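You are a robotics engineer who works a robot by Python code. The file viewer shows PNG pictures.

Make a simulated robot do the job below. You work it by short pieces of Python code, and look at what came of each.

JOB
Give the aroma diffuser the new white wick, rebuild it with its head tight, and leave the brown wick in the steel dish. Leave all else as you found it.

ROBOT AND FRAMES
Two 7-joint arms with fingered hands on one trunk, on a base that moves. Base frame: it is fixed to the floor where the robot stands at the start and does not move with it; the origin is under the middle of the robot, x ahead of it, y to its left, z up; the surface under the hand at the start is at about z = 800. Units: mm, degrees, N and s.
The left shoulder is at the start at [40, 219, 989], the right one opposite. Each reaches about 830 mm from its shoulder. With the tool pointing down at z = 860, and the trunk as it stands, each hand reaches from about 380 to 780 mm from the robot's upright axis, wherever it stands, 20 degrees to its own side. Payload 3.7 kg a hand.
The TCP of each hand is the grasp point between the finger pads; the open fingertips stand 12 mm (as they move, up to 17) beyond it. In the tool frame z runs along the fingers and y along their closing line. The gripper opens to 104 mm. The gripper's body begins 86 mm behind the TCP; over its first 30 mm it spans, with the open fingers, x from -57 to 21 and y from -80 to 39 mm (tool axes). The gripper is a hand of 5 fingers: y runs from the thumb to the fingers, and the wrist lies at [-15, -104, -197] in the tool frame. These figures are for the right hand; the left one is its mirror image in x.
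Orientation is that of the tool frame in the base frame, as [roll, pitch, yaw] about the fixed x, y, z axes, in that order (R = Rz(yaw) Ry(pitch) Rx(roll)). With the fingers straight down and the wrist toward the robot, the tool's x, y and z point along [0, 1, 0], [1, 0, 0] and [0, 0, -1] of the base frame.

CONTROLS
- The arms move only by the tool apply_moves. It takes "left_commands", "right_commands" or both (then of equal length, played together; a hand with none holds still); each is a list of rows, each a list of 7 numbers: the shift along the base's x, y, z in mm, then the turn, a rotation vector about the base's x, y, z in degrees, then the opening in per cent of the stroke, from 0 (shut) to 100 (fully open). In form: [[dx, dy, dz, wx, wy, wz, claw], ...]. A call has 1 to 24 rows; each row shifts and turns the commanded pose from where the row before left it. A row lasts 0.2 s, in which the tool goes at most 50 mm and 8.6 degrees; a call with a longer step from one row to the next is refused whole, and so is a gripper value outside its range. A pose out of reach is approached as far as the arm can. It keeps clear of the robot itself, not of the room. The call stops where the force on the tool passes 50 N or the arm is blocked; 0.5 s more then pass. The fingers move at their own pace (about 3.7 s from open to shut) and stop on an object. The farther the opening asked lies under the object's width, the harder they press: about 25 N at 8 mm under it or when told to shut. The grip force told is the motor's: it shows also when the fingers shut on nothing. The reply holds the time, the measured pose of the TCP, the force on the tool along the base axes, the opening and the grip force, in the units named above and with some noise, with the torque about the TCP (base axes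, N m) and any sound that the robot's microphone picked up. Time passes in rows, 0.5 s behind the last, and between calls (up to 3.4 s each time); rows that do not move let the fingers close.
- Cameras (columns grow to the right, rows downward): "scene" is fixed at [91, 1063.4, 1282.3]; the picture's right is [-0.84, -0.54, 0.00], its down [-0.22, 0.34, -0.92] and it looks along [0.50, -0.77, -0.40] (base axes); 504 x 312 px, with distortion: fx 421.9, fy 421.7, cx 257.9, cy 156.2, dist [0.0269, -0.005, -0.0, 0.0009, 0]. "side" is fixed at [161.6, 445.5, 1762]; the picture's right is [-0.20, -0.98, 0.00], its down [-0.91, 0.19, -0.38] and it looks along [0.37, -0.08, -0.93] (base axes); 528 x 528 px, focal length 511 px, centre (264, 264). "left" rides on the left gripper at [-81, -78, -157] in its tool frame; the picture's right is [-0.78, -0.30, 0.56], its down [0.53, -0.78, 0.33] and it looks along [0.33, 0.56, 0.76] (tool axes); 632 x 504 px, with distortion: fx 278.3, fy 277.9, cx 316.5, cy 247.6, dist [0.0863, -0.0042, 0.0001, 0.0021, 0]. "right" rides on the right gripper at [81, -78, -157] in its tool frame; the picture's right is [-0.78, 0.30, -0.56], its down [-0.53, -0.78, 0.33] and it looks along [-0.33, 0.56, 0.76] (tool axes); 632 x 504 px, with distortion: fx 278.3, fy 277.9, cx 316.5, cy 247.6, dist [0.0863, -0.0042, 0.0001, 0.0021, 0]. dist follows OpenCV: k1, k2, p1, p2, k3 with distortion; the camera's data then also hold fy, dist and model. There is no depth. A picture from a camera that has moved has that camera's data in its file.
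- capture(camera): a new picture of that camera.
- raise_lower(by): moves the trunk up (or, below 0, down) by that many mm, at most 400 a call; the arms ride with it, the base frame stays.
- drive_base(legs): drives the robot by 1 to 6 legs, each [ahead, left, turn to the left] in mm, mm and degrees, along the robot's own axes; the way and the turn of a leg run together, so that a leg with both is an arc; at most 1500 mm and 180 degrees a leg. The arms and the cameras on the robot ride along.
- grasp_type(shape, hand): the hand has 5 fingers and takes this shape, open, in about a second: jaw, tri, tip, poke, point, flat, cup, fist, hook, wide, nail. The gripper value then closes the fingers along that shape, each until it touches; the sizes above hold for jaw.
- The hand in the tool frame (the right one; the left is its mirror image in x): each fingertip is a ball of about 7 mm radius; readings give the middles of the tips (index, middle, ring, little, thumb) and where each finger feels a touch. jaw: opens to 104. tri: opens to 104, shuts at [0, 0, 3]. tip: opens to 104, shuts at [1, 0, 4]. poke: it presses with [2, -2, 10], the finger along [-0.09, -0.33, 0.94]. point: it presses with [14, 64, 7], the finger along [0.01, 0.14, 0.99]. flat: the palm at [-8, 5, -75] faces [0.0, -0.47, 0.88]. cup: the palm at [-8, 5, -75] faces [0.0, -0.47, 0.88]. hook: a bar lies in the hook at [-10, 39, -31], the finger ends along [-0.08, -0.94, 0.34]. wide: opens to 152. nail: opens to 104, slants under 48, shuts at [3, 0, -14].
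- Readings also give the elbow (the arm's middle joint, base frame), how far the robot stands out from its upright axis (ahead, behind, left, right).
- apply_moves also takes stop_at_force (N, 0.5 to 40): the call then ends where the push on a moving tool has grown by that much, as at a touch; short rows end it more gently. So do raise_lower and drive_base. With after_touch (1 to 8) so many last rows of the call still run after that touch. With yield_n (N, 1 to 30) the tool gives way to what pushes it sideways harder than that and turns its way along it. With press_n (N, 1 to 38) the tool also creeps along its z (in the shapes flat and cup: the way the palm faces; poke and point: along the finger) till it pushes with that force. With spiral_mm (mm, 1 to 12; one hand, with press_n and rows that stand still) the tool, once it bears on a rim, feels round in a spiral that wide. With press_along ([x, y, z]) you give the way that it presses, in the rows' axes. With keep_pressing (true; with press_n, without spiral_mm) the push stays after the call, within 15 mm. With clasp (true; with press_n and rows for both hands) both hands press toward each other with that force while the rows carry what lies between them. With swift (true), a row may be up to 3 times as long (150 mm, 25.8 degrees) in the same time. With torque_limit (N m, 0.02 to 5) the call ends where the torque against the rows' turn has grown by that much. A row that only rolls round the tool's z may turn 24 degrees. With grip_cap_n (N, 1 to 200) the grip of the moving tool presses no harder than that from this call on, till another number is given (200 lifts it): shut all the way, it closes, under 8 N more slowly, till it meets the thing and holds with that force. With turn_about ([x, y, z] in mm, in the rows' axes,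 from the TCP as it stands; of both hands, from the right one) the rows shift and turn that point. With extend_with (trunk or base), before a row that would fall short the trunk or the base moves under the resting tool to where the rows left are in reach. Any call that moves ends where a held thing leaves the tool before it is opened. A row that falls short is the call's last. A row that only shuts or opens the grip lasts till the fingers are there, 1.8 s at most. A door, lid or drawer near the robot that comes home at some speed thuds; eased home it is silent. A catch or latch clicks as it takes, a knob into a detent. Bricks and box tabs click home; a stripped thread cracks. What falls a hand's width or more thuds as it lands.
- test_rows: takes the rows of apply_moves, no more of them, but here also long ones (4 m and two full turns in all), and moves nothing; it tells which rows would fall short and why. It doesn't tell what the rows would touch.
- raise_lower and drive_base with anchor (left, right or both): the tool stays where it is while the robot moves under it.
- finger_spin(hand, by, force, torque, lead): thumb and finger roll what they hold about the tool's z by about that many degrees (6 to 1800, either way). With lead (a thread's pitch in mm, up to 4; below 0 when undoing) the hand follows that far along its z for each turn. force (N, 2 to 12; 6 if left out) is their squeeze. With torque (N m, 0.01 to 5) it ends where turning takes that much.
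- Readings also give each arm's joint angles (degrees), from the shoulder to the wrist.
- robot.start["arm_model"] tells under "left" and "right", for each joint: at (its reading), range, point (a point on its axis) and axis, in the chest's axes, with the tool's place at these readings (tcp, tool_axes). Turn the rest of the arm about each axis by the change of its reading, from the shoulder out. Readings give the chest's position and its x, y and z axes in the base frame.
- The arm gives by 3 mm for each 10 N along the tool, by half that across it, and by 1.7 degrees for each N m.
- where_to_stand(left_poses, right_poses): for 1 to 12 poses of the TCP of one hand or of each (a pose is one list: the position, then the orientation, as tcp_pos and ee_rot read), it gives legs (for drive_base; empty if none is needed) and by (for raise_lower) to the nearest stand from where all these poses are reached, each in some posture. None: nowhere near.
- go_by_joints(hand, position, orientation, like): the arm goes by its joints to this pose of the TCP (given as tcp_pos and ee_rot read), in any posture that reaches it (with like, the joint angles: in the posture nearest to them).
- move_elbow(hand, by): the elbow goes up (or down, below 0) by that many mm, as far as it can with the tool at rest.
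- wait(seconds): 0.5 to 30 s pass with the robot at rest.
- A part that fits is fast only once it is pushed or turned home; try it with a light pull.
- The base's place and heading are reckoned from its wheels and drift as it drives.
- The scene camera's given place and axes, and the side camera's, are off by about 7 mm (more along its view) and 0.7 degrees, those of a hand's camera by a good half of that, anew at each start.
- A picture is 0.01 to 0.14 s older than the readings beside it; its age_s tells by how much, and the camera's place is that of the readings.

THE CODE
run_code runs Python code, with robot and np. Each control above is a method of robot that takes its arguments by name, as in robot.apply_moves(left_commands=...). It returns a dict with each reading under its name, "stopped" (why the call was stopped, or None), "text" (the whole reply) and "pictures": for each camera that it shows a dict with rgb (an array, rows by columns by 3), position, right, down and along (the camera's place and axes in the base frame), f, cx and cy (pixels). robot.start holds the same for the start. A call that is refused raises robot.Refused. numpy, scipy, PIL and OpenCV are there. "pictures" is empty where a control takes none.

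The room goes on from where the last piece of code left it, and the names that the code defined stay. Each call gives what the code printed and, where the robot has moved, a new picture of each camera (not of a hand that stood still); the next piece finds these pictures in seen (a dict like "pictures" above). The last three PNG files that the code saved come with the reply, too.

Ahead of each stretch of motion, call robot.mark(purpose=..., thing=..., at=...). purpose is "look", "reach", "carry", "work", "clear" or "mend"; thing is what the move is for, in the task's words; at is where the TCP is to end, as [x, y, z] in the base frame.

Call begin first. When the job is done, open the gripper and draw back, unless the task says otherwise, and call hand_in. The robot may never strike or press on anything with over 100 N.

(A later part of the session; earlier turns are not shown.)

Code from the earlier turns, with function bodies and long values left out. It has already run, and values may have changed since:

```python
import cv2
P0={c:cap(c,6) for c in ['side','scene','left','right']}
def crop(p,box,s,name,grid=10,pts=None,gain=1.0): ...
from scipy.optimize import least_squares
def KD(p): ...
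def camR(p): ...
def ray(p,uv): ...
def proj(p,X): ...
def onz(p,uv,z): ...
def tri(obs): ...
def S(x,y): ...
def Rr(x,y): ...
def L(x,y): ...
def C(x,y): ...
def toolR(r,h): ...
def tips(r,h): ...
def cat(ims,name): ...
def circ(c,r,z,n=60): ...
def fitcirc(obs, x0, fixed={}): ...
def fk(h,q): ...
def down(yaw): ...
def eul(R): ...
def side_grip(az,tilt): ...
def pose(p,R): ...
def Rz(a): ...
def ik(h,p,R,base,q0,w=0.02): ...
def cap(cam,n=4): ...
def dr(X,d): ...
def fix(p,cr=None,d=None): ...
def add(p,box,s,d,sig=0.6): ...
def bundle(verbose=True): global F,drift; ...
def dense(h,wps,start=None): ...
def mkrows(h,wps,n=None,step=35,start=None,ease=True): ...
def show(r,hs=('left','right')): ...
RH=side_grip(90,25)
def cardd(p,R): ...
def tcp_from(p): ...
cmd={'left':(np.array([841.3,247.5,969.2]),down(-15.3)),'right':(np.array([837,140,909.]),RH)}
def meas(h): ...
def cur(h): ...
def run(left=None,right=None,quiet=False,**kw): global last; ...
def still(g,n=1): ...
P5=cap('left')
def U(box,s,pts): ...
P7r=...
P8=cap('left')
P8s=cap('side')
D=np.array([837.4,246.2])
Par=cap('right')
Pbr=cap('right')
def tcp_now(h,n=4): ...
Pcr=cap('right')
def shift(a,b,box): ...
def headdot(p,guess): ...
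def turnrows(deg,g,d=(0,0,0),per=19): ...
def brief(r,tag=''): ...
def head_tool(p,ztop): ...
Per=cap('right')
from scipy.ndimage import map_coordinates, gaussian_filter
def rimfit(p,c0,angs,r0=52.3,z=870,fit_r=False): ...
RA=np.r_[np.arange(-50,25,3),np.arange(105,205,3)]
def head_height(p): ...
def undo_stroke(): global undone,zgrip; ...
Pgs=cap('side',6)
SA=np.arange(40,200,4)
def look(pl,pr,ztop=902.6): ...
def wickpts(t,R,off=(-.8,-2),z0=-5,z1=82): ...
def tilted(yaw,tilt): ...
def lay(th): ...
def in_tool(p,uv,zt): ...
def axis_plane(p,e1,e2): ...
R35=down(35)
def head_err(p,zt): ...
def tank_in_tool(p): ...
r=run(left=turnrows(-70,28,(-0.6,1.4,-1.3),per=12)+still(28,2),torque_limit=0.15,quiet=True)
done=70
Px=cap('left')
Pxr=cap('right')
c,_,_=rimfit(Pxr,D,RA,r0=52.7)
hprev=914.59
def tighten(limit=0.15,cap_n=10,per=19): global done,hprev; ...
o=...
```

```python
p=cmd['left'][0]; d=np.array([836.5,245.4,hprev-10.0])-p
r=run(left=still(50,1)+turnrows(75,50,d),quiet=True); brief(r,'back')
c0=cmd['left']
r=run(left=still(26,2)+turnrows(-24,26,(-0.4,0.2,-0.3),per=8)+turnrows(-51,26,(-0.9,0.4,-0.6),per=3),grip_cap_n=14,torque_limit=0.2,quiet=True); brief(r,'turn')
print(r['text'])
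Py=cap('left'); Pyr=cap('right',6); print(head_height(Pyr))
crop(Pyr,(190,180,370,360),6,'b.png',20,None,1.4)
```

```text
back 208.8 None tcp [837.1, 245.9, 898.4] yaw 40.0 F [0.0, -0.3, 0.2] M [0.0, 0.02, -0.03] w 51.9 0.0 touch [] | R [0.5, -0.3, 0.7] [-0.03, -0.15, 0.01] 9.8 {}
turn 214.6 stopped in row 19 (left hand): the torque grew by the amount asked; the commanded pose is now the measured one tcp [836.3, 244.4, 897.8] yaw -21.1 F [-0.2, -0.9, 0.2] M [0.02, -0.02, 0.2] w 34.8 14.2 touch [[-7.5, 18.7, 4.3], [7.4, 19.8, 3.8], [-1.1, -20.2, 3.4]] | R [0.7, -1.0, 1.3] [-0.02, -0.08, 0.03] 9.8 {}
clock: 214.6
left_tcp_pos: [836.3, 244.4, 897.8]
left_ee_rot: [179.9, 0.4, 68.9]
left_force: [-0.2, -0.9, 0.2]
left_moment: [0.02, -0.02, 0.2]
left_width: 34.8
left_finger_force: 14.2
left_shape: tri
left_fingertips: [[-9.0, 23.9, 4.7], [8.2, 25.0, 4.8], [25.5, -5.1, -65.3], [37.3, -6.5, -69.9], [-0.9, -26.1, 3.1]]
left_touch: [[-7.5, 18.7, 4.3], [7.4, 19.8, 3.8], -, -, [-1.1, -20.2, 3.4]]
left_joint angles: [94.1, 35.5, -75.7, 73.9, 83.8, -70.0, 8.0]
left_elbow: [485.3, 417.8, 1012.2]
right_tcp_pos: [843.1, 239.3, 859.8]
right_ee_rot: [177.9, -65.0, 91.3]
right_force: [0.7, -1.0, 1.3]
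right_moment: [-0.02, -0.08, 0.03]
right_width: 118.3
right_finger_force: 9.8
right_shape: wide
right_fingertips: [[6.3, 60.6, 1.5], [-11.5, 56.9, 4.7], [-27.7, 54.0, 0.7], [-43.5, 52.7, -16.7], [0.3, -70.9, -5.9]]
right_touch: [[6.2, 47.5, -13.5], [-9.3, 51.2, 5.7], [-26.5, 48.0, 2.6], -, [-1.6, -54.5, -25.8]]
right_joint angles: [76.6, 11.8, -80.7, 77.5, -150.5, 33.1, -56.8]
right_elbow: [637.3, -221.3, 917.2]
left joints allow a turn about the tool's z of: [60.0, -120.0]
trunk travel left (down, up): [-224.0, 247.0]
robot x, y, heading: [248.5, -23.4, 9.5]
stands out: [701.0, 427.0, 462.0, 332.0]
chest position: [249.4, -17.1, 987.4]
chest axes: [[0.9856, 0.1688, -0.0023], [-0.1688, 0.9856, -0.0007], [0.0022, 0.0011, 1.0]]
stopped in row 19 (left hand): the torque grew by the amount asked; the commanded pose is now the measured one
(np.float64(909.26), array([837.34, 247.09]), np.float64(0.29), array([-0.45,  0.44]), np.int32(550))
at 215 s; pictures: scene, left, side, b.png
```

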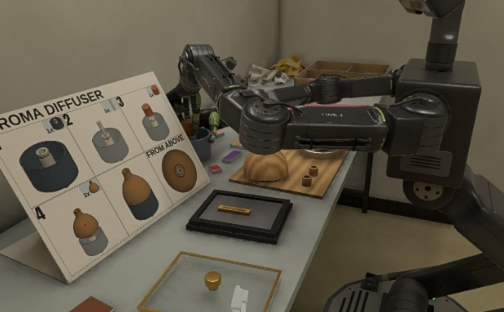

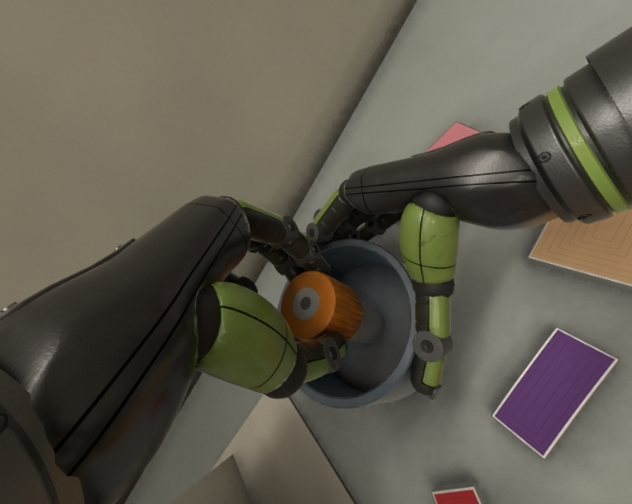

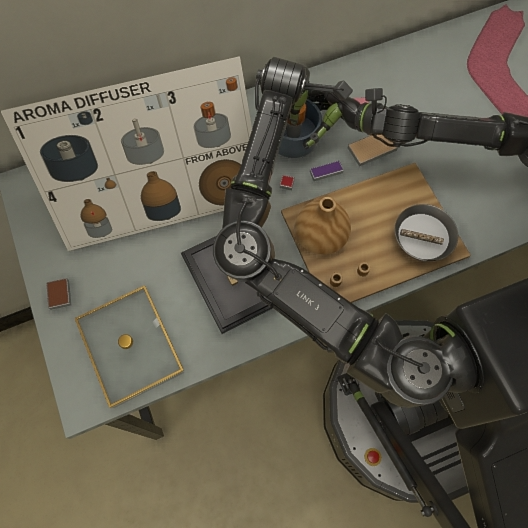

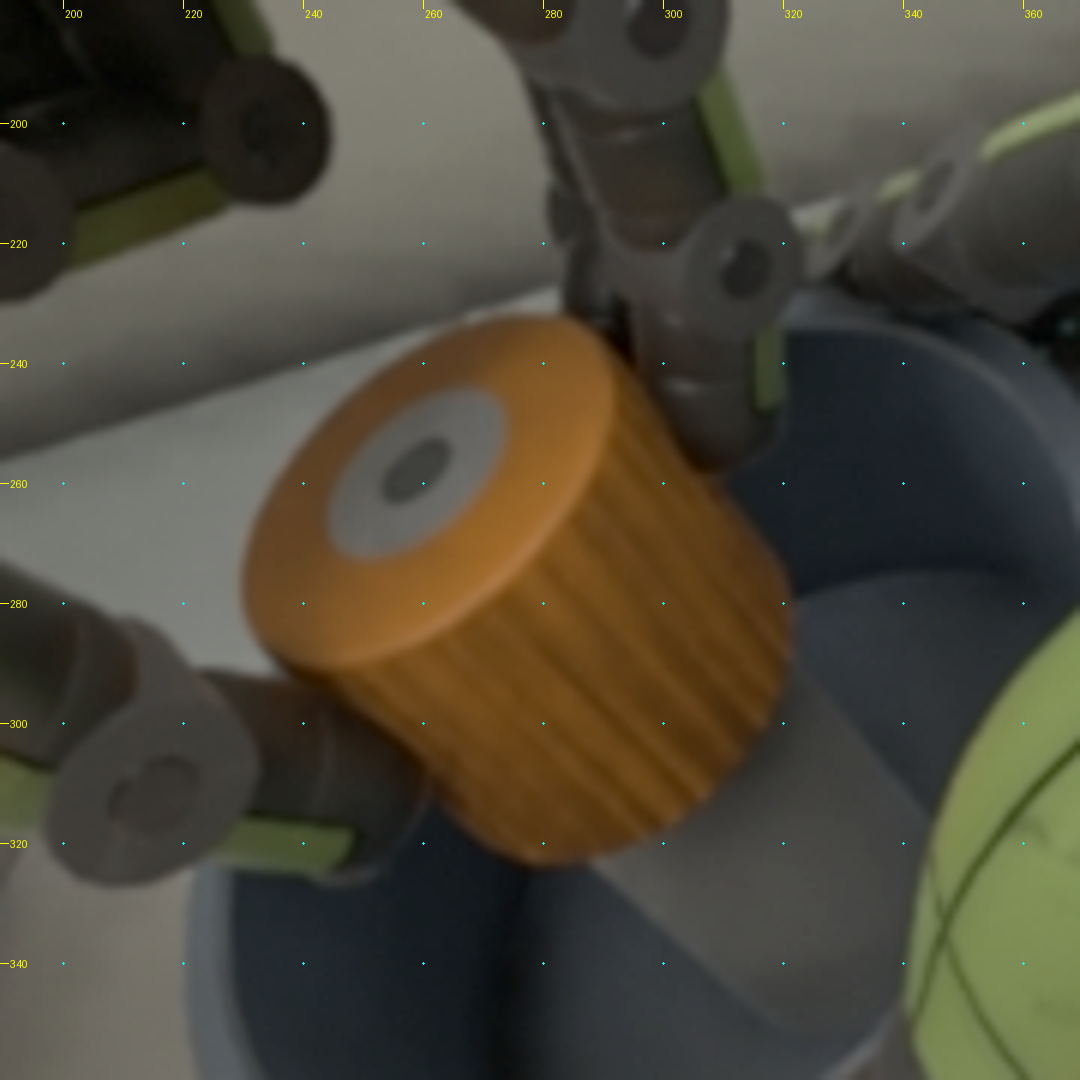

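```python
def head_height2(p,A):
    c,r,e=rimfit(p,[837.3,246.3],A,r0=52.7,fit_r=True); q=fix(p)
    k=52.7/r; o=q['position']; C3=o+(np.r_[c,870]-o)*k
    uv,s=headdot(p,proj(q,[c[0],c[1],910])[0])
    s_=least_squares(lambda z:proj(q,C3+[0,0,z[0]])[0]-uv,[39.])
    return round(s_.x[0],2),round(r,2),round(e,2),s_.fun
A=np.r_[np.arange(-45,0,1.5),np.arange(120,205,1.5)]
for n,p,adj in(('Par',Par,0),('Pbr',Pbr,0),('Pcr',Pcr,0),('Per',Per,-1),('Pxr',Pxr,-(733-70)/120),('Pyr',Pyr,0)):
    h=head_height2(p,A); print(n,h,round(h[0]+adj,2))
```

```text
Par (np.float64(38.98), np.float64(52.73), np.float64(0.09), array([ 0.23, -0.21])) 38.98
Pbr (np.float64(38.74), np.float64(52.82), np.float64(0.1), array([-0.32,  0.31])) 38.74
Pcr (np.float64(38.95), np.float64(52.74), np.float64(0.11), array([-0.08,  0.07])) 38.95
Per (np.float64(40.15), np.float64(52.64), np.float64(0.11), array([ 0., -0.])) 39.15
Pxr (np.float64(44.71), np.float64(52.47), np.float64(0.12), array([-0.01,  0.01])) 39.18
Pyr (np.float64(39.12), np.float64(52.74), np.float64(0.1), array([-0.02,  0.02])) 39.12
at 215 s; pictures: none, as the robot has not moved
```

```python
r=run(left=turnrows(-15,26,(0,0,-0.1),per=1.25),torque_limit=0.14,quiet=True); brief(r,'snug')
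print({k:v for k,v in r.items() if k not in robot.start})
Pz=cap('left'); Pzr=cap('right',6); print(head_height2(Pzr,A))
def ribs(p):
    c,r_,e=rimfit(p,[837.3,246.3],A,r0=52.7); q=fix(p); g=p['rgb'].astype(float)[...,0]
    an=np.arange(190,295,0.25); out=[]
    for z in np.arange(878,903,1.):
        uv=proj(q,np.c_[c[0]+21*np.cos(np.radians(an)),c[1]+21*np.sin(np.radians(an)),np.full(len(an),z)]); out.append(map_coordinates(g,[uv[:,1],uv[:,0]],order=1))
    v=np.log(np.median(out,0)); return v-gaussian_filter(v,30)
a,b=ribs(Pyr),ribs(Pzr)
cc=[(np.corrcoef(a[80:-20],b[80-k:len(b)-20-k])[0,1],k*.25) for k in range(-19,80)]; print('head turned',max(cc))
cat([crop(Pyr,(215,215,335,335),5,'b.png',20,None,1.4),crop(Pzr,(215,215,335,335),5,'b.png',20,None,1.4)],'b.png')
```

```text
snug 217.2 stopped in row 11 (left hand): the torque grew by the amount asked; the commanded pose is now the measured one tcp [836.0, 244.3, 897.7] yaw -32.8 F [-0.3, -1.1, -0.8] M [-0.02, -0.05, 0.26] w 34.6 13.7 touch [[-8.2, 18.8, 4.6], [8.5, 20.1, 4.3], [-1.4, -20.2, 3.3]] | R [0.2, -0.9, 1.2] [0.02, -0.1, -0.03] 10.3 {}
{'left_touch': [[-8.2, 18.8, 4.6], [8.5, 20.1, 4.3], None, None, [-1.4, -20.2, 3.3]], 'right_touch': [[5.7, 48.1, -13.8], [-10.2, 51.7, 5.7], [-27.1, 48.5, 2.5], None, [-0.8, -54.4, -26.2]], "left joints allow a turn about the tool's z of": [40.0, -130.0], 'stopped in row 11 (left hand)': 'the torque grew by the amount asked; the commanded pose is now the measured one'}
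(np.float64(38.9), np.float64(52.78), np.float64(0.11), array([-0.06,  0.06]))
head turned (np.float64(0.6120658122134247), 9.25)
at 217 s; pictures: scene, left, side, b.png
```

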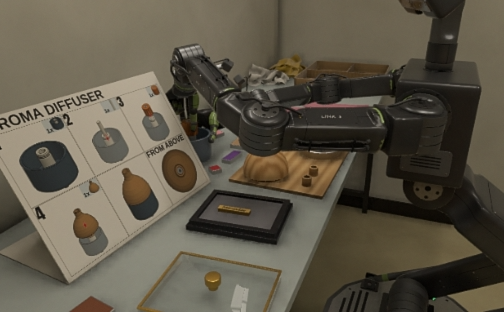

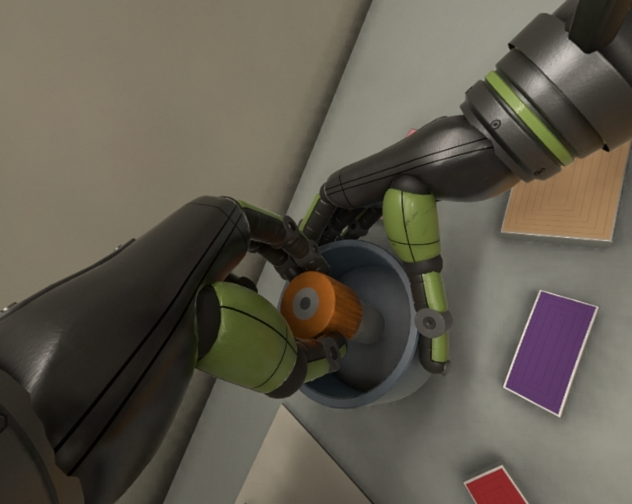

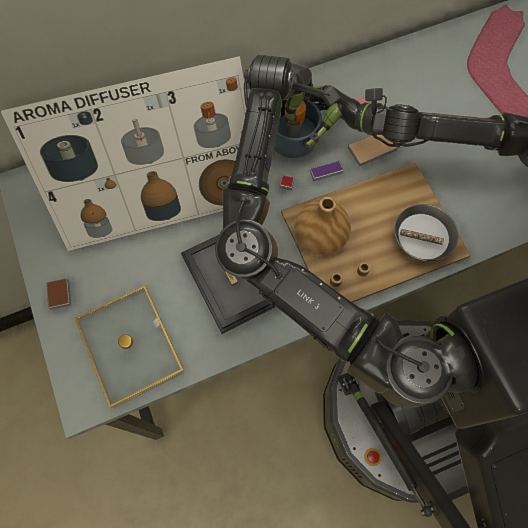

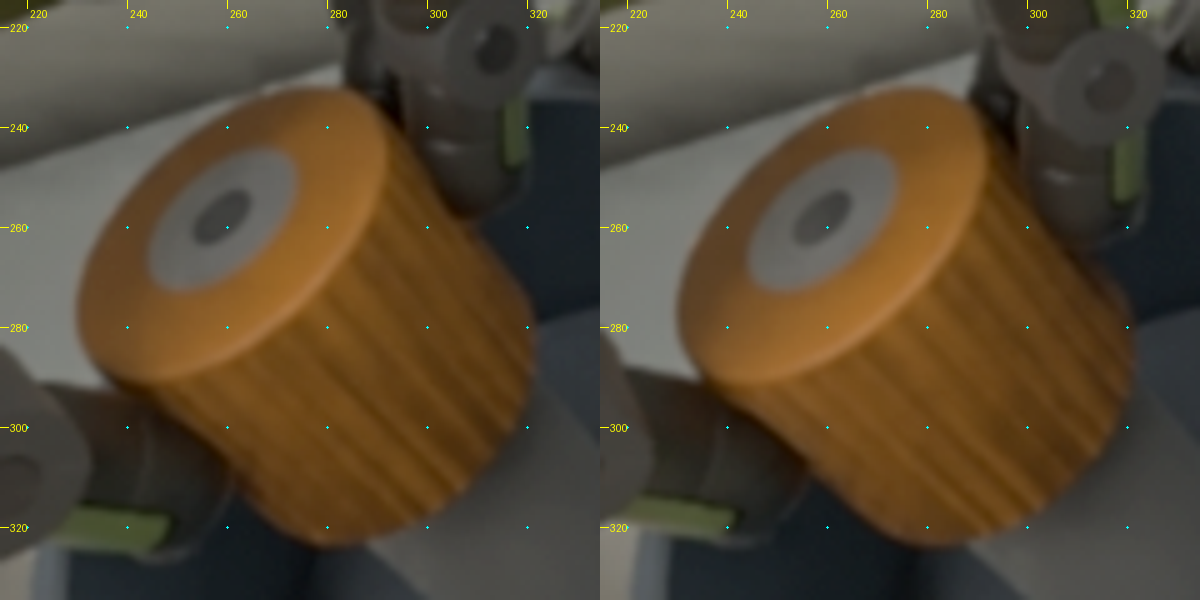

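```python
robot.mark(purpose='clear',thing='diffuser head and tank',at=[832,245,945])
r=run(left=still(55,1),right=still(100,1),quiet=True); brief(r); show(r,['right'])
RC=down(-30); CV=np.array([594.3,242.6])
lr=mkrows('left',[([834,245,940],RC),([800,245,965],RC),([640,243,968],RC),([CV[0],CV[1],946],RC)],n=11)+still(55,1)
rr=mkrows('right',[([835,120,918],RH)],n=11)+still(100,1)
t=robot.test_rows(left_commands=lr,right_commands=rr)['text']; print(t[:40])
if t.startswith('every') and r['right_width']>140:
    robot.mark(purpose='reach',thing='diffuser cover',at=[CV[0],CV[1],914])
    r=run(left=lr,right=rr)
PA=cap('left'); PAr=cap('right'); PAs=cap('side',6)
crop(PA,(260,220,480,420),5,'a.png',20,proj(fix(PA),np.vstack([circ(CV,15.7,922.5),circ(CV,10.3,922.5,30)])),1.3)
c,_,_=rimfit(PAr,D,RA,r0=52.7); print(c,head_height2(PAr,A),head_height2(P7r,A),rimfit(PAs,D,SA,r0=52.7))
cat([crop(P7r,(170,250,340,410),3.6,'b.png',20,None,1.3),crop(PAr,(160,235,330,395),3.6,'b.png',20,None,1.3)],'b.png')
```

```text
218.7 None tcp [836.1, 244.9, 897.4] yaw -33.2 F [-0.13, -0.33, 0.05] M [0.0, -0.03, -0.03] w 57.3 0.1 touch [] | R [-1.2, -1.1, -0.8] [0.01, -0.06, 0.0] 0.2 {}
t 218.7 stopped None {"left joints allow a turn about the tool's z of": [40.0, -130.0], "right joints allow a turn about the tool's z of": [90.0, -90.0]}
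right {'tcp_pos': [842.7, 239.4, 859.6], 'ee_rot': [177.9, -65.0, 91.3], 'force': [-1.2, -1.1, -0.8], 'mean force': [-0.84, -1.3, -0.04], 'moment': [0.01, -0.06, 0.0], 'width': 151.3, 'finger_force': 0.2, 'shape': 'wide', 'fingertips': [[6.4, 82.9, -14.7], [-11.5, 82.9, -12.5], [-27.5, 82.7, -16.9], [-46.2, 78.3, -38.1], [-0.1, -83.9, -18.0]], 'touch': [None, None, None, None, [0.5, -55.4, -26.6]], 'joint angles': [76.6, 11.8, -80.7, 77.6, -150.5, 33.0, -56.8], 'elbow': [637.3, -221.3, 917.2]}
chest [249.8, -18.5, 988.2]
every row is in reach
left fingertips at
t 221.6 stopped None {"left joints allow a turn about the tool's z of": [180.0, -170.0], "right joints allow a turn about the tool's z of": [130.0, -130.0]}
left {'tcp_pos': [595.5, 245.7, 946.1], 'ee_rot': [180.0, -0.1, 59.5], 'force': [-0.4, -0.4, 0.1], 'moment': [0.0, 0.0, 0.01], 'width': 57.3, 'finger_force': 0.1, 'shape': 'tri', 'fingertips': [[-8.9, 35.6, 4.5], [9.4, 35.7, 3.6], [25.5, -7.4, -55.8], [36.9, -9.7, -62.4], [-0.4, -37.5, 2.1]], 'joint angles': [98.6, 67.3, -65.2, 123.9, 99.0, -79.9, 20.3], 'elbow': [338.4, 509.9, 1014.4]}
right {'tcp_pos': [842.0, 113.5, 919.6], 'ee_rot': [178.4, -64.9, 90.7], 'force': [0.6, 0.5, 0.4], 'moment': [0.0, -0.04, 0.02], 'width': 151.7, 'finger_force': 0.0, 'shape': 'wide', 'fingertips': [[5.9, 81.8, -14.9], [-11.5, 82.9, -12.5], [-27.5, 82.7, -16.9], [-46.2, 78.3, -38.1], [0.4, -83.0, -14.9]], 'joint angles': [83.7, 33.9, -80.8, 96.2, -134.5, 33.3, -63.9], 'elbow': [621.8, -340.4, 959.1]}
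chest [249.2, -17.5, 988.2]
cmd {'left': array([594.3, 242.6, 946. ]), 'right': array([835., 120., 918.])}
[835.32 245.83] (np.float64(38.96), np.float64(52.08), np.float64(0.12), array([ 0.14, -0.21])) (np.float64(38.79), np.float64(52.15), np.float64(0.09), array([ 0.11, -0.16])) (array([838.1 , 245.62]), 52.7, np.float64(0.25765313058457906))
at 222 s; pictures: scene, right, left, side, a.png, b.png
```

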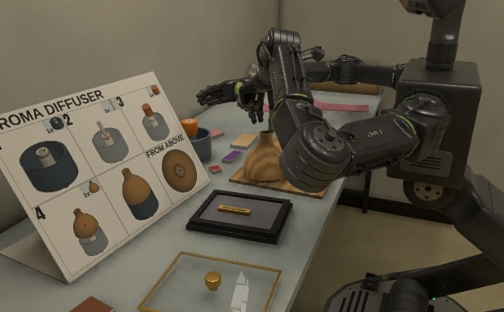

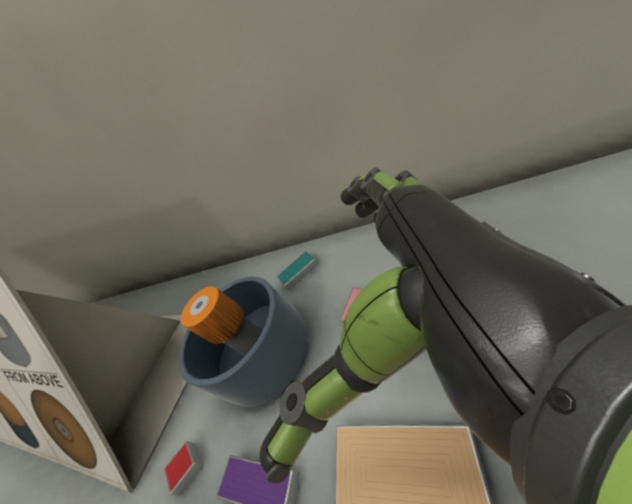

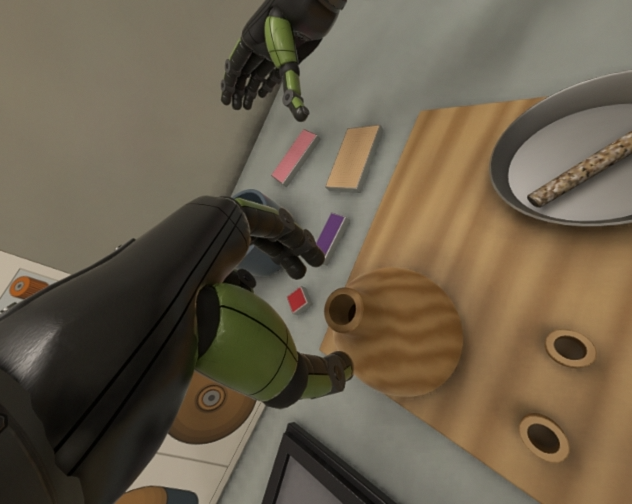

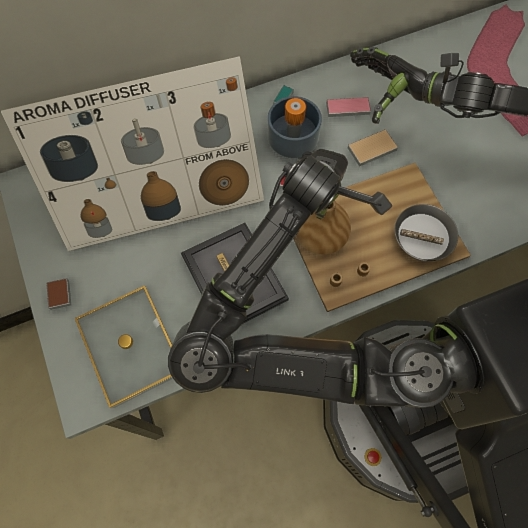

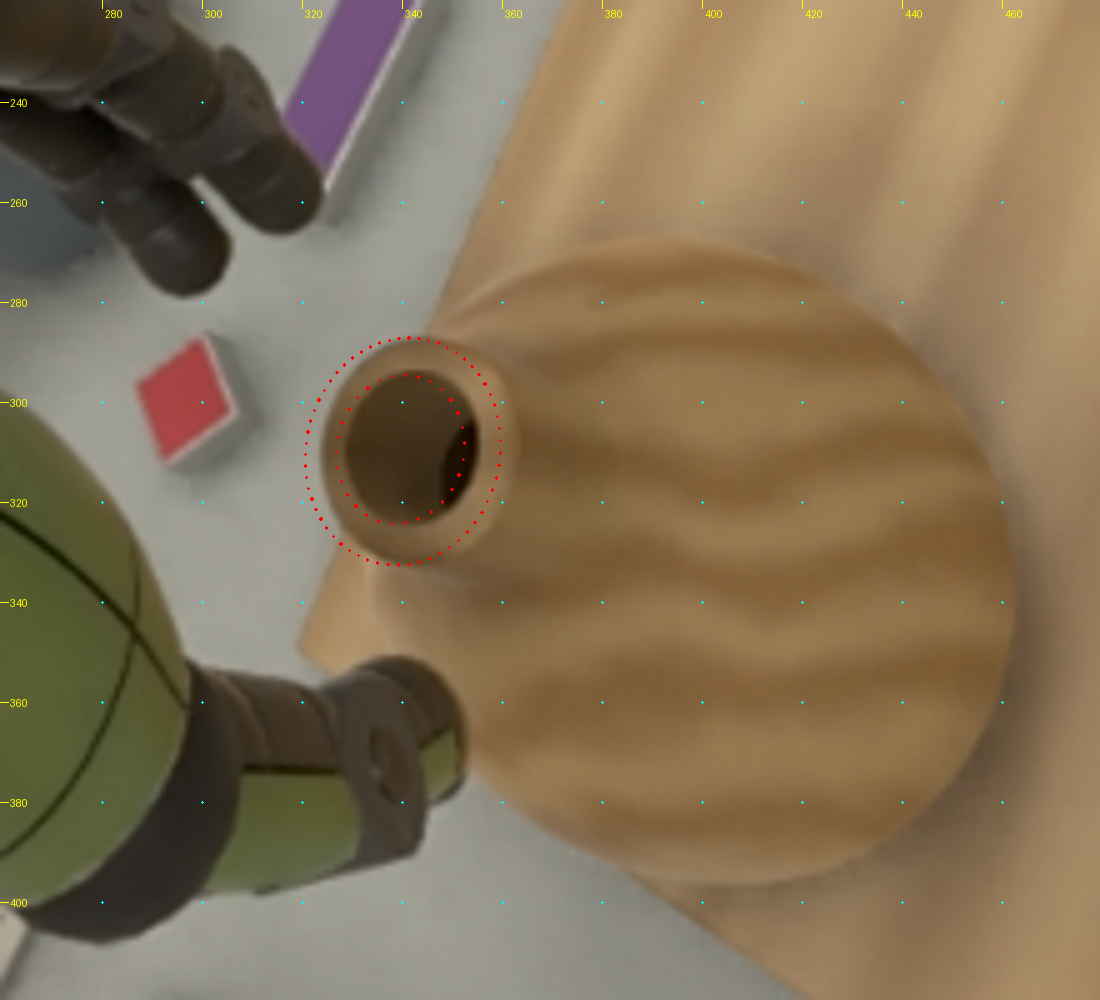

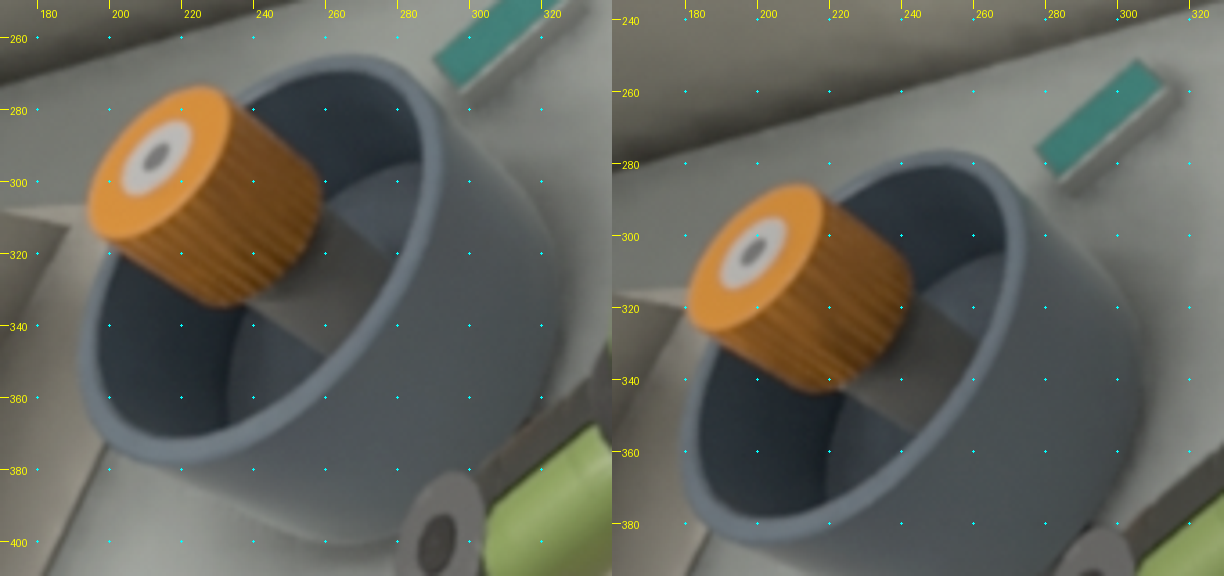

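```python
from scipy.ndimage import binary_dilation
def mshift(a,b,pts,wid,chan):
    ga,gb=[gaussian_filter(chan(p['rgb'].astype(float)),0.8) for p in(a,b)]
    m=np.zeros(ga.shape,bool); uv=np.round(proj(fix(a),pts)).astype(int); m[uv[:,1],uv[:,0]]=True; m=binary_dilation(m,iterations=wid)
    v,u=np.nonzero(m)
    s=least_squares(lambda x:map_coordinates(gb,[v+x[1],u+x[0]],order=3)*x[2]+x[3]-ga[v,u],[0,0,1,0]); return s.x[:2]
def arc(r,z,a): a=np.radians(a); return np.c_[838.2+r*np.cos(a),245.2+r*np.sin(a),np.full(len(a),z)]
lum=lambda x:x@[.299,.587,.114]
PAs=cap('side',12)
dzpx=np.diff(proj(fix(P8s),[[838,245,908],[838,245,909]]),axis=0)[0]; print('px/mm',dzpx)
for nm,pts in dict(rim_near=arc(54,870,np.arange(120,240,1.)),rim_far=arc(52.5,870,np.r_[np.arange(30,80,1.),np.arange(-80,-35,1.)]),rim_all=arc(53,870,np.arange(30,325,1.)),disc=np.vstack([arc(r_,908.5,np.arange(0,360,4.)) for r_ in(2,5,9,12)]),top=arc(21,908.5,np.arange(40,320,2.)),bottom=arc(57,805,np.arange(140,230,1.))).items():
    print(nm,np.round(mshift(P8s,PAs,pts,2,lum),3).tolist(), np.round(mshift(P8s,Pgs,pts,2,lum),3).tolist() if nm[0] in'rb' else '')
for AA in (A,np.r_[np.arange(-180,20,1.5),np.arange(110,180,1.5)],np.arange(170,300,1.5)):
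    def hh3(p):
        c,r,e=rimfit(p,[836.5,246],AA,r0=52.3); q=fix(p); uv,s=headdot(p,proj(q,[c[0],c[1],910])[0])
        s_=least_squares(lambda z:proj(q,[c[0],c[1],870+z[0]])[0]-uv,[39.]); return round(s_.x[0],2),s_.fun
    print(hh3(P7r),hh3(PAr),head_height2(P7r,AA)[:2],head_height2(PAr,AA)[:2])
```

```text
px/mm [ 0.03 -0.32]
rim_near [-0.32, 0.165] [-0.814, -0.076]
rim_far [-0.29, 0.163] [0.673, 2.284]
rim_all [-0.283, 0.21] [-0.524, 0.357]
disc [-0.215, 0.172] 
top [-0.279, 0.231] 
bottom [-0.467, -0.29] [3.304, -0.525]
(np.float64(38.31), array([ 0.15, -0.21])) (np.float64(38.22), array([ 0.1 , -0.15])) (np.float64(38.79), np.float64(52.15)) (np.float64(38.96), np.float64(52.08))
(np.float64(38.11), array([ 0.11, -0.15])) (np.float64(38.15), array([ 0.09, -0.14])) (np.float64(38.76), np.float64(52.05)) (np.float64(38.97), np.float64(51.96))
(np.float64(38.09), array([ 0.1 , -0.14])) (np.float64(38.14), array([ 0.12, -0.17])) (np.float64(38.28), np.float64(52.37)) (np.float64(38.24), np.float64(52.45))
at 222 s; pictures: none, as the robot has not moved
```

```python
t_,R_=tcp_from(PA); n=in_tool(PA,(341.9,308.9),23.6); print(n,t_, t_+R_@n)
N=(t_+meas('left')[0])/2+R_@n
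lr=mkrows('left',[([N[0],N[1],935],RC,50),([N[0],N[1],913.5],RC,42)],n=4)+still(42,1)
r=run(left=lr,quiet=True); brief(r)
def neckdot(p,guess=(314,303)):
    g=gaussian_filter(p['rgb'][...,0].astype(float),0.7); u,v=guess; w=g[v-25:v+26,u-25:u+26]
    thr=np.median(w[21:30,21:30])+14; n_,lab,stt,c=cv2.connectedComponentsWithStats((w<thr).astype(np.uint8)); i=lab[25,25]; return c[i]+[u-25,v-25],stt[i]
PB=cap('left'); uv,s=neckdot(PB); nb=in_tool(PB,uv,-9); print(uv,s,nb,'before',neckdot(P8))
if np.abs(nb[:2]).max()<3.2:
    r=run(left=still(0,2)+still(0,3),grip_cap_n=14,quiet=True); brief(r)
PC=cap('left'); print(neckdot(PC))
cat([crop(P8,(270,240,470,420),3,'a.png',20,None,1.3),crop(PC,(270,240,470,420),3,'a.png',20,None,1.3)],'a.png')
```

```text
[-4.99  0.55 23.6 ] [594.47 245.86 946.32] [592.45 241.32 922.71]
 223.1 None tcp [593.6, 243.3, 913.2] yaw -30.5 F [-0.9, 0.4, -0.1] M [-0.01, -0.01, 0.0] w 43.6 0.1 touch [] | R [0.0, 0.4, 0.0] [-0.01, -0.01, 0.01] 0.0 {}
[312.49 302.03] [ 10   8  28  33 691] [-2.22  0.45 -9.  ] before (array([312.29, 303.75]), array([  9,   9,  29,  35, 757], dtype=int32))
 225.6 None tcp [593.7, 243.4, 913.1] yaw -30.4 F [-0.06, -0.19, 0.18] M [0.01, 0.0, 0.01] w 25.3 12.7 touch [[-7.3, 15.8, 4.1], [5.3, 13.9, 3.8], [0.4, -16.1, 3.3]] | R [-0.2, -0.5, 0.5] [-0.02, 0.0, -0.01] 0.1 {}
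(array([313.19, 302.46]), array([ 11,   8,  28,  33, 709], dtype=int32))
at 226 s; pictures: scene, left, side, a.png
```

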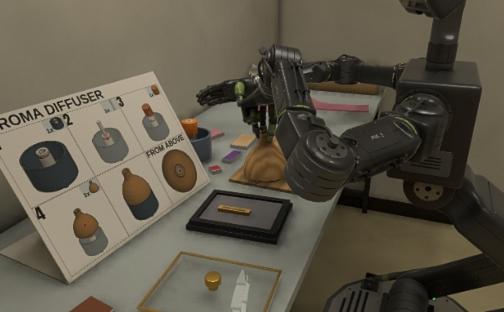

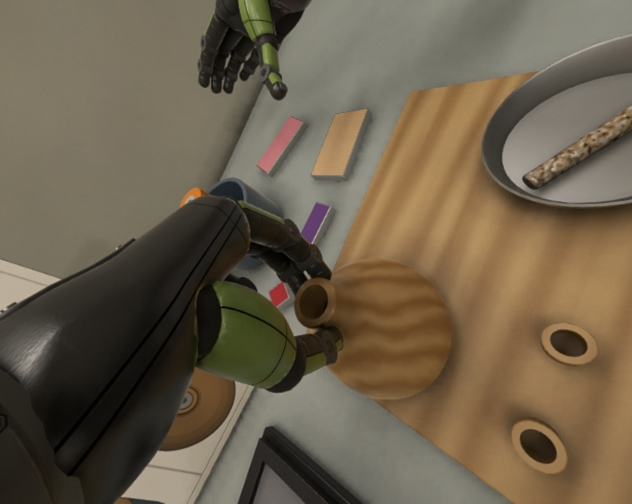

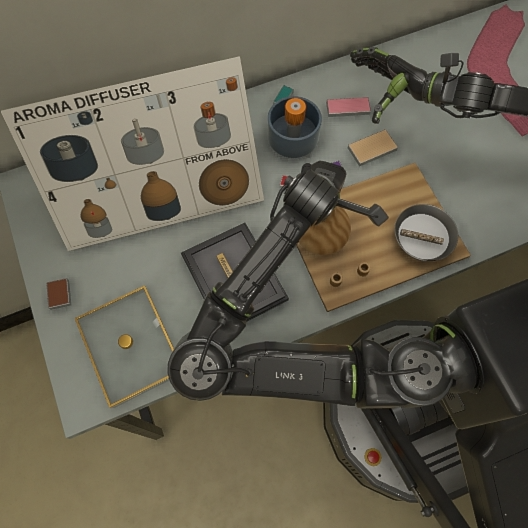

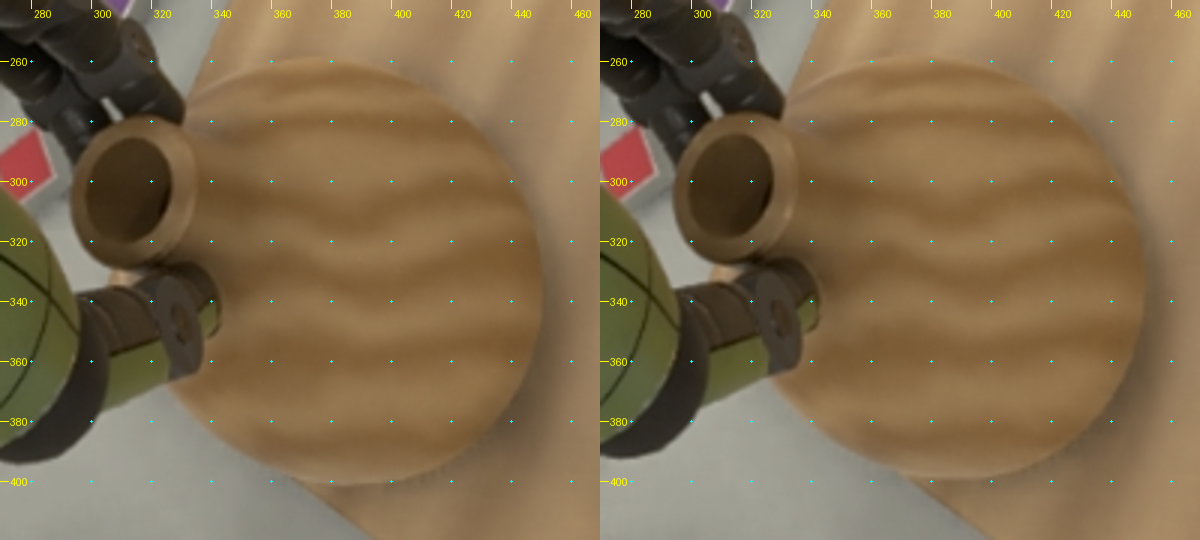

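```python
robot.mark(purpose='carry',thing='diffuser cover',at=[837.2,248,966])
R15=down(-15)
lr=mkrows('left',[([597,242,970],RC),([655,245,1030],down(-25)),([800,248,1042],down(-16)),([837,248,1025],R15),([837,248,984],R15)],step=32)+still(0,1)
t=robot.test_rows(left_commands=lr)['text']; print(t[:40])
if t.startswith('every'):
    r=run(left=lr,quiet=True); brief(r)
PD=cap('left'); PDr=cap('right'); PDc=cap('scene',6)
z=tcp_from(PD)[0][2]; dzc=z-966.4
c,_,_=rimfit(PAr,[836.5,246],np.r_[np.arange(-180,20,1.5),np.arange(110,180,1.5)],r0=52.3)
crop(PDr,(90,210,330,420),5,'a.png',20,proj(fix(PAr),np.vstack([circ(c,58,870),circ(c,58,870+dzc),circ(c,15.7,976+dzc)])),1.4)
crop(PDc,(165,80,220,165),11,'b.png',10,proj(fix(PDc),np.vstack([circ(D,58,870),circ(D,58,870+dzc)])),1.4)
cat([crop(P5,(270,240,490,420),3,'c.png',20,None,1.3),crop(PD,(270,240,490,420),3,'c.png',20,None,1.3)],'c.png')
```

```text
every row is in reach
left fingertips at
 229.2 None tcp [837.2, 249.8, 981.9] yaw -15.8 F [0.3, 0.5, -0.7] M [0.02, -0.02, 0.01] w 25.5 13.5 touch [[-6.6, 17.2, 4.2], [6.8, 14.1, 3.6], [0.2, -14.9, 3.1]] | R [-0.5, 0.3, -0.4] [0.04, 0.02, 0.03] 0.1 {}
at 229 s; pictures: scene, left, side, a.png, b.png, c.png
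```

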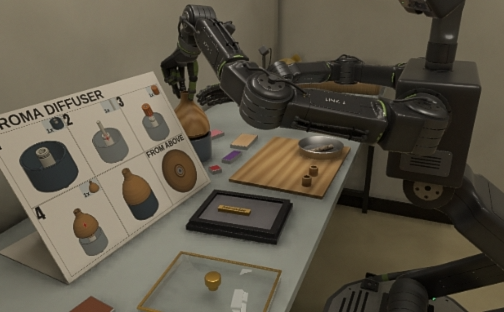

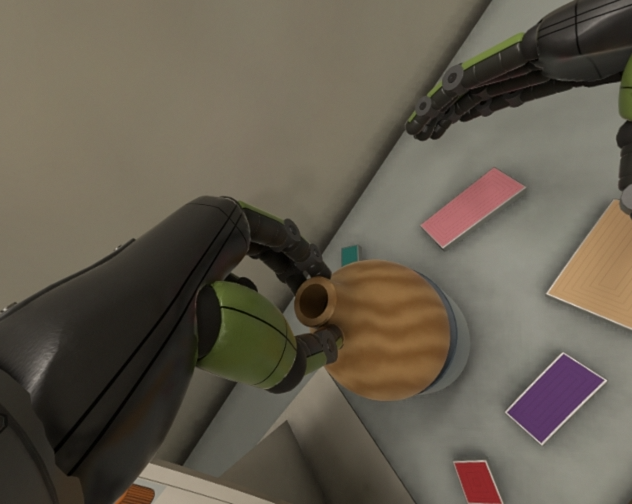

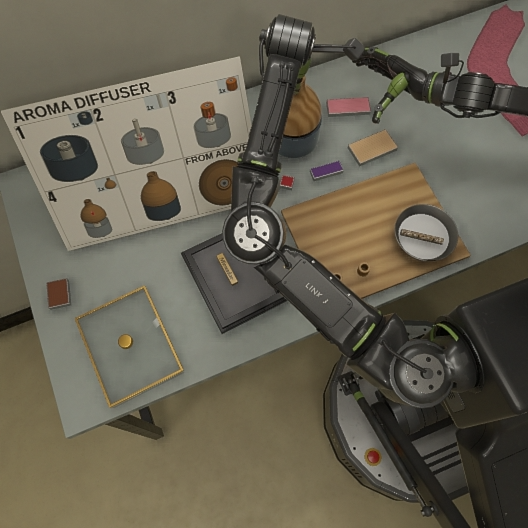

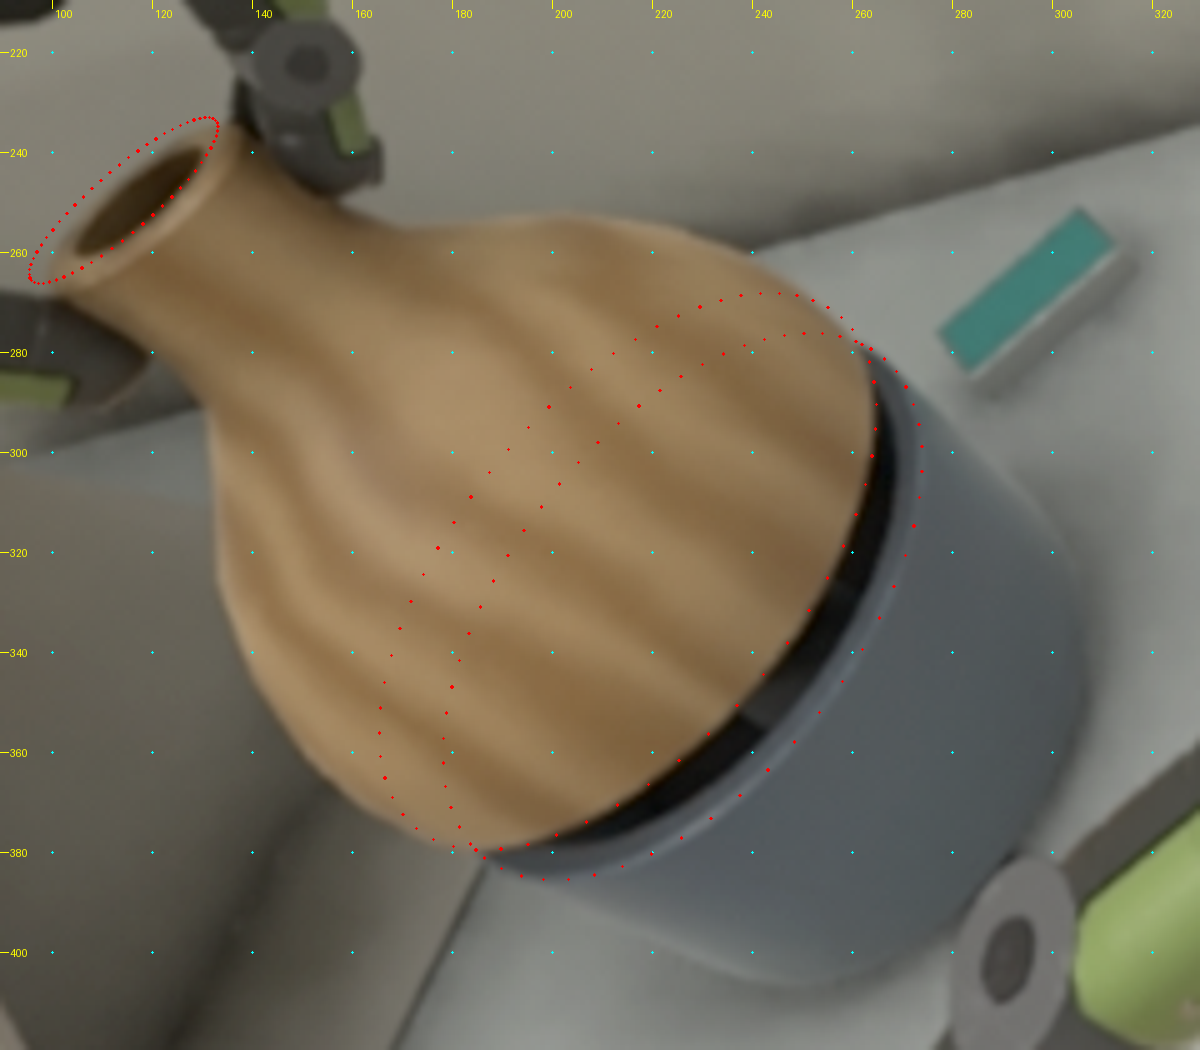

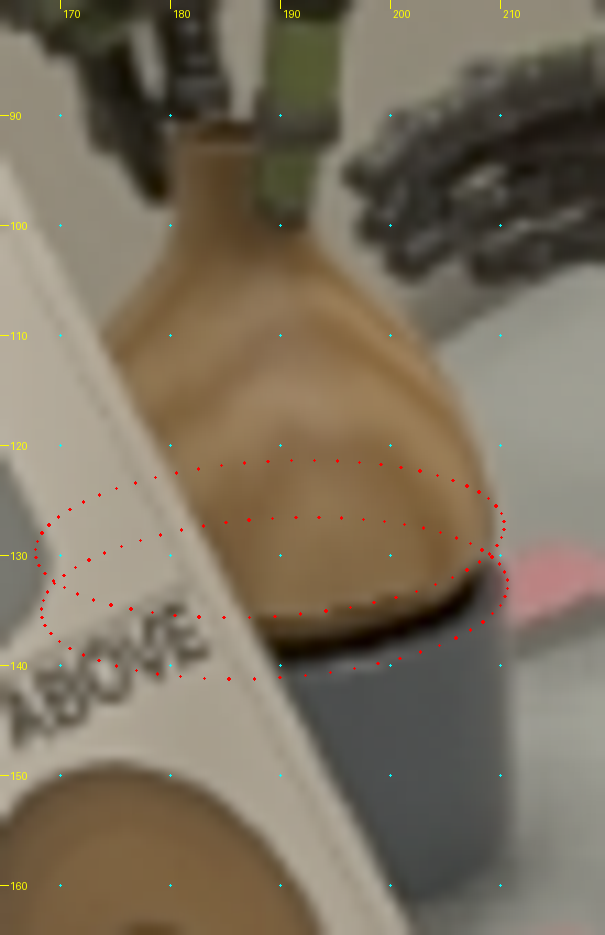

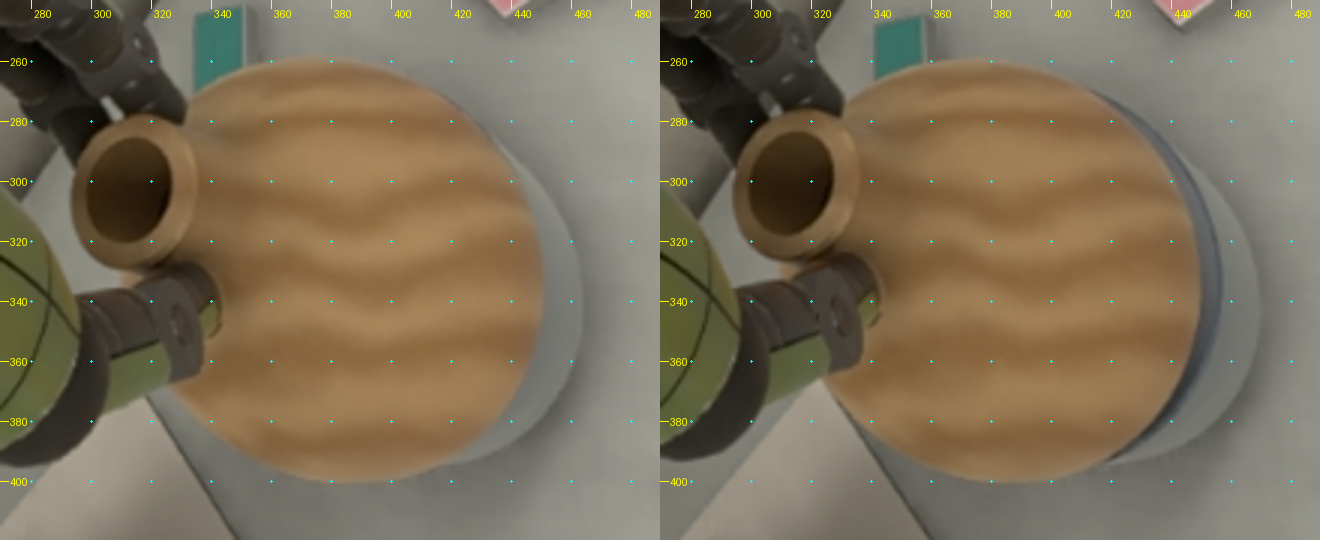

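```python
r=run(left=[[-0.3,-0.7,-3,0,0,0,0]]+[[0,0,-2,0,0,0,0]]*11,stop_at_force=4,quiet=True); brief(r)
PEr=cap('right'); PEc=cap('scene',6)
crop(PEr,(90,210,330,420),5,'a.png',20,proj(fix(PAr),np.vstack([circ(c,58,870),circ(c,15.7,974.5)])),1.4)
cat([crop(P0['scene'],(165,80,220,165),10,'b.png',10,None,1.4),crop(PEc,(165,80,220,165),10,'b.png',10,None,1.4)],'b.png')
```

```text
231.9 stopped in row 11 (left hand): the force on the tool changed by as much as was asked; the commanded pose now lies on the row's line, as far along as the tool got tcp [835.7, 248.3, 967.5] yaw -15.8 F [-0.4, 0.6, 0.8] M [0.0, -0.01, 0.01] w 23.9 14.0 touch [[-6.8, 16.3, 4.4], [6.6, 13.9, 4.2], [-0.3, -15.7, 2.9]] | R [0.8, 1.0, -0.4] [0.0, -0.05, 0.04] 0.1 {}
at 232 s; pictures: scene, left, side, a.png, b.png
```

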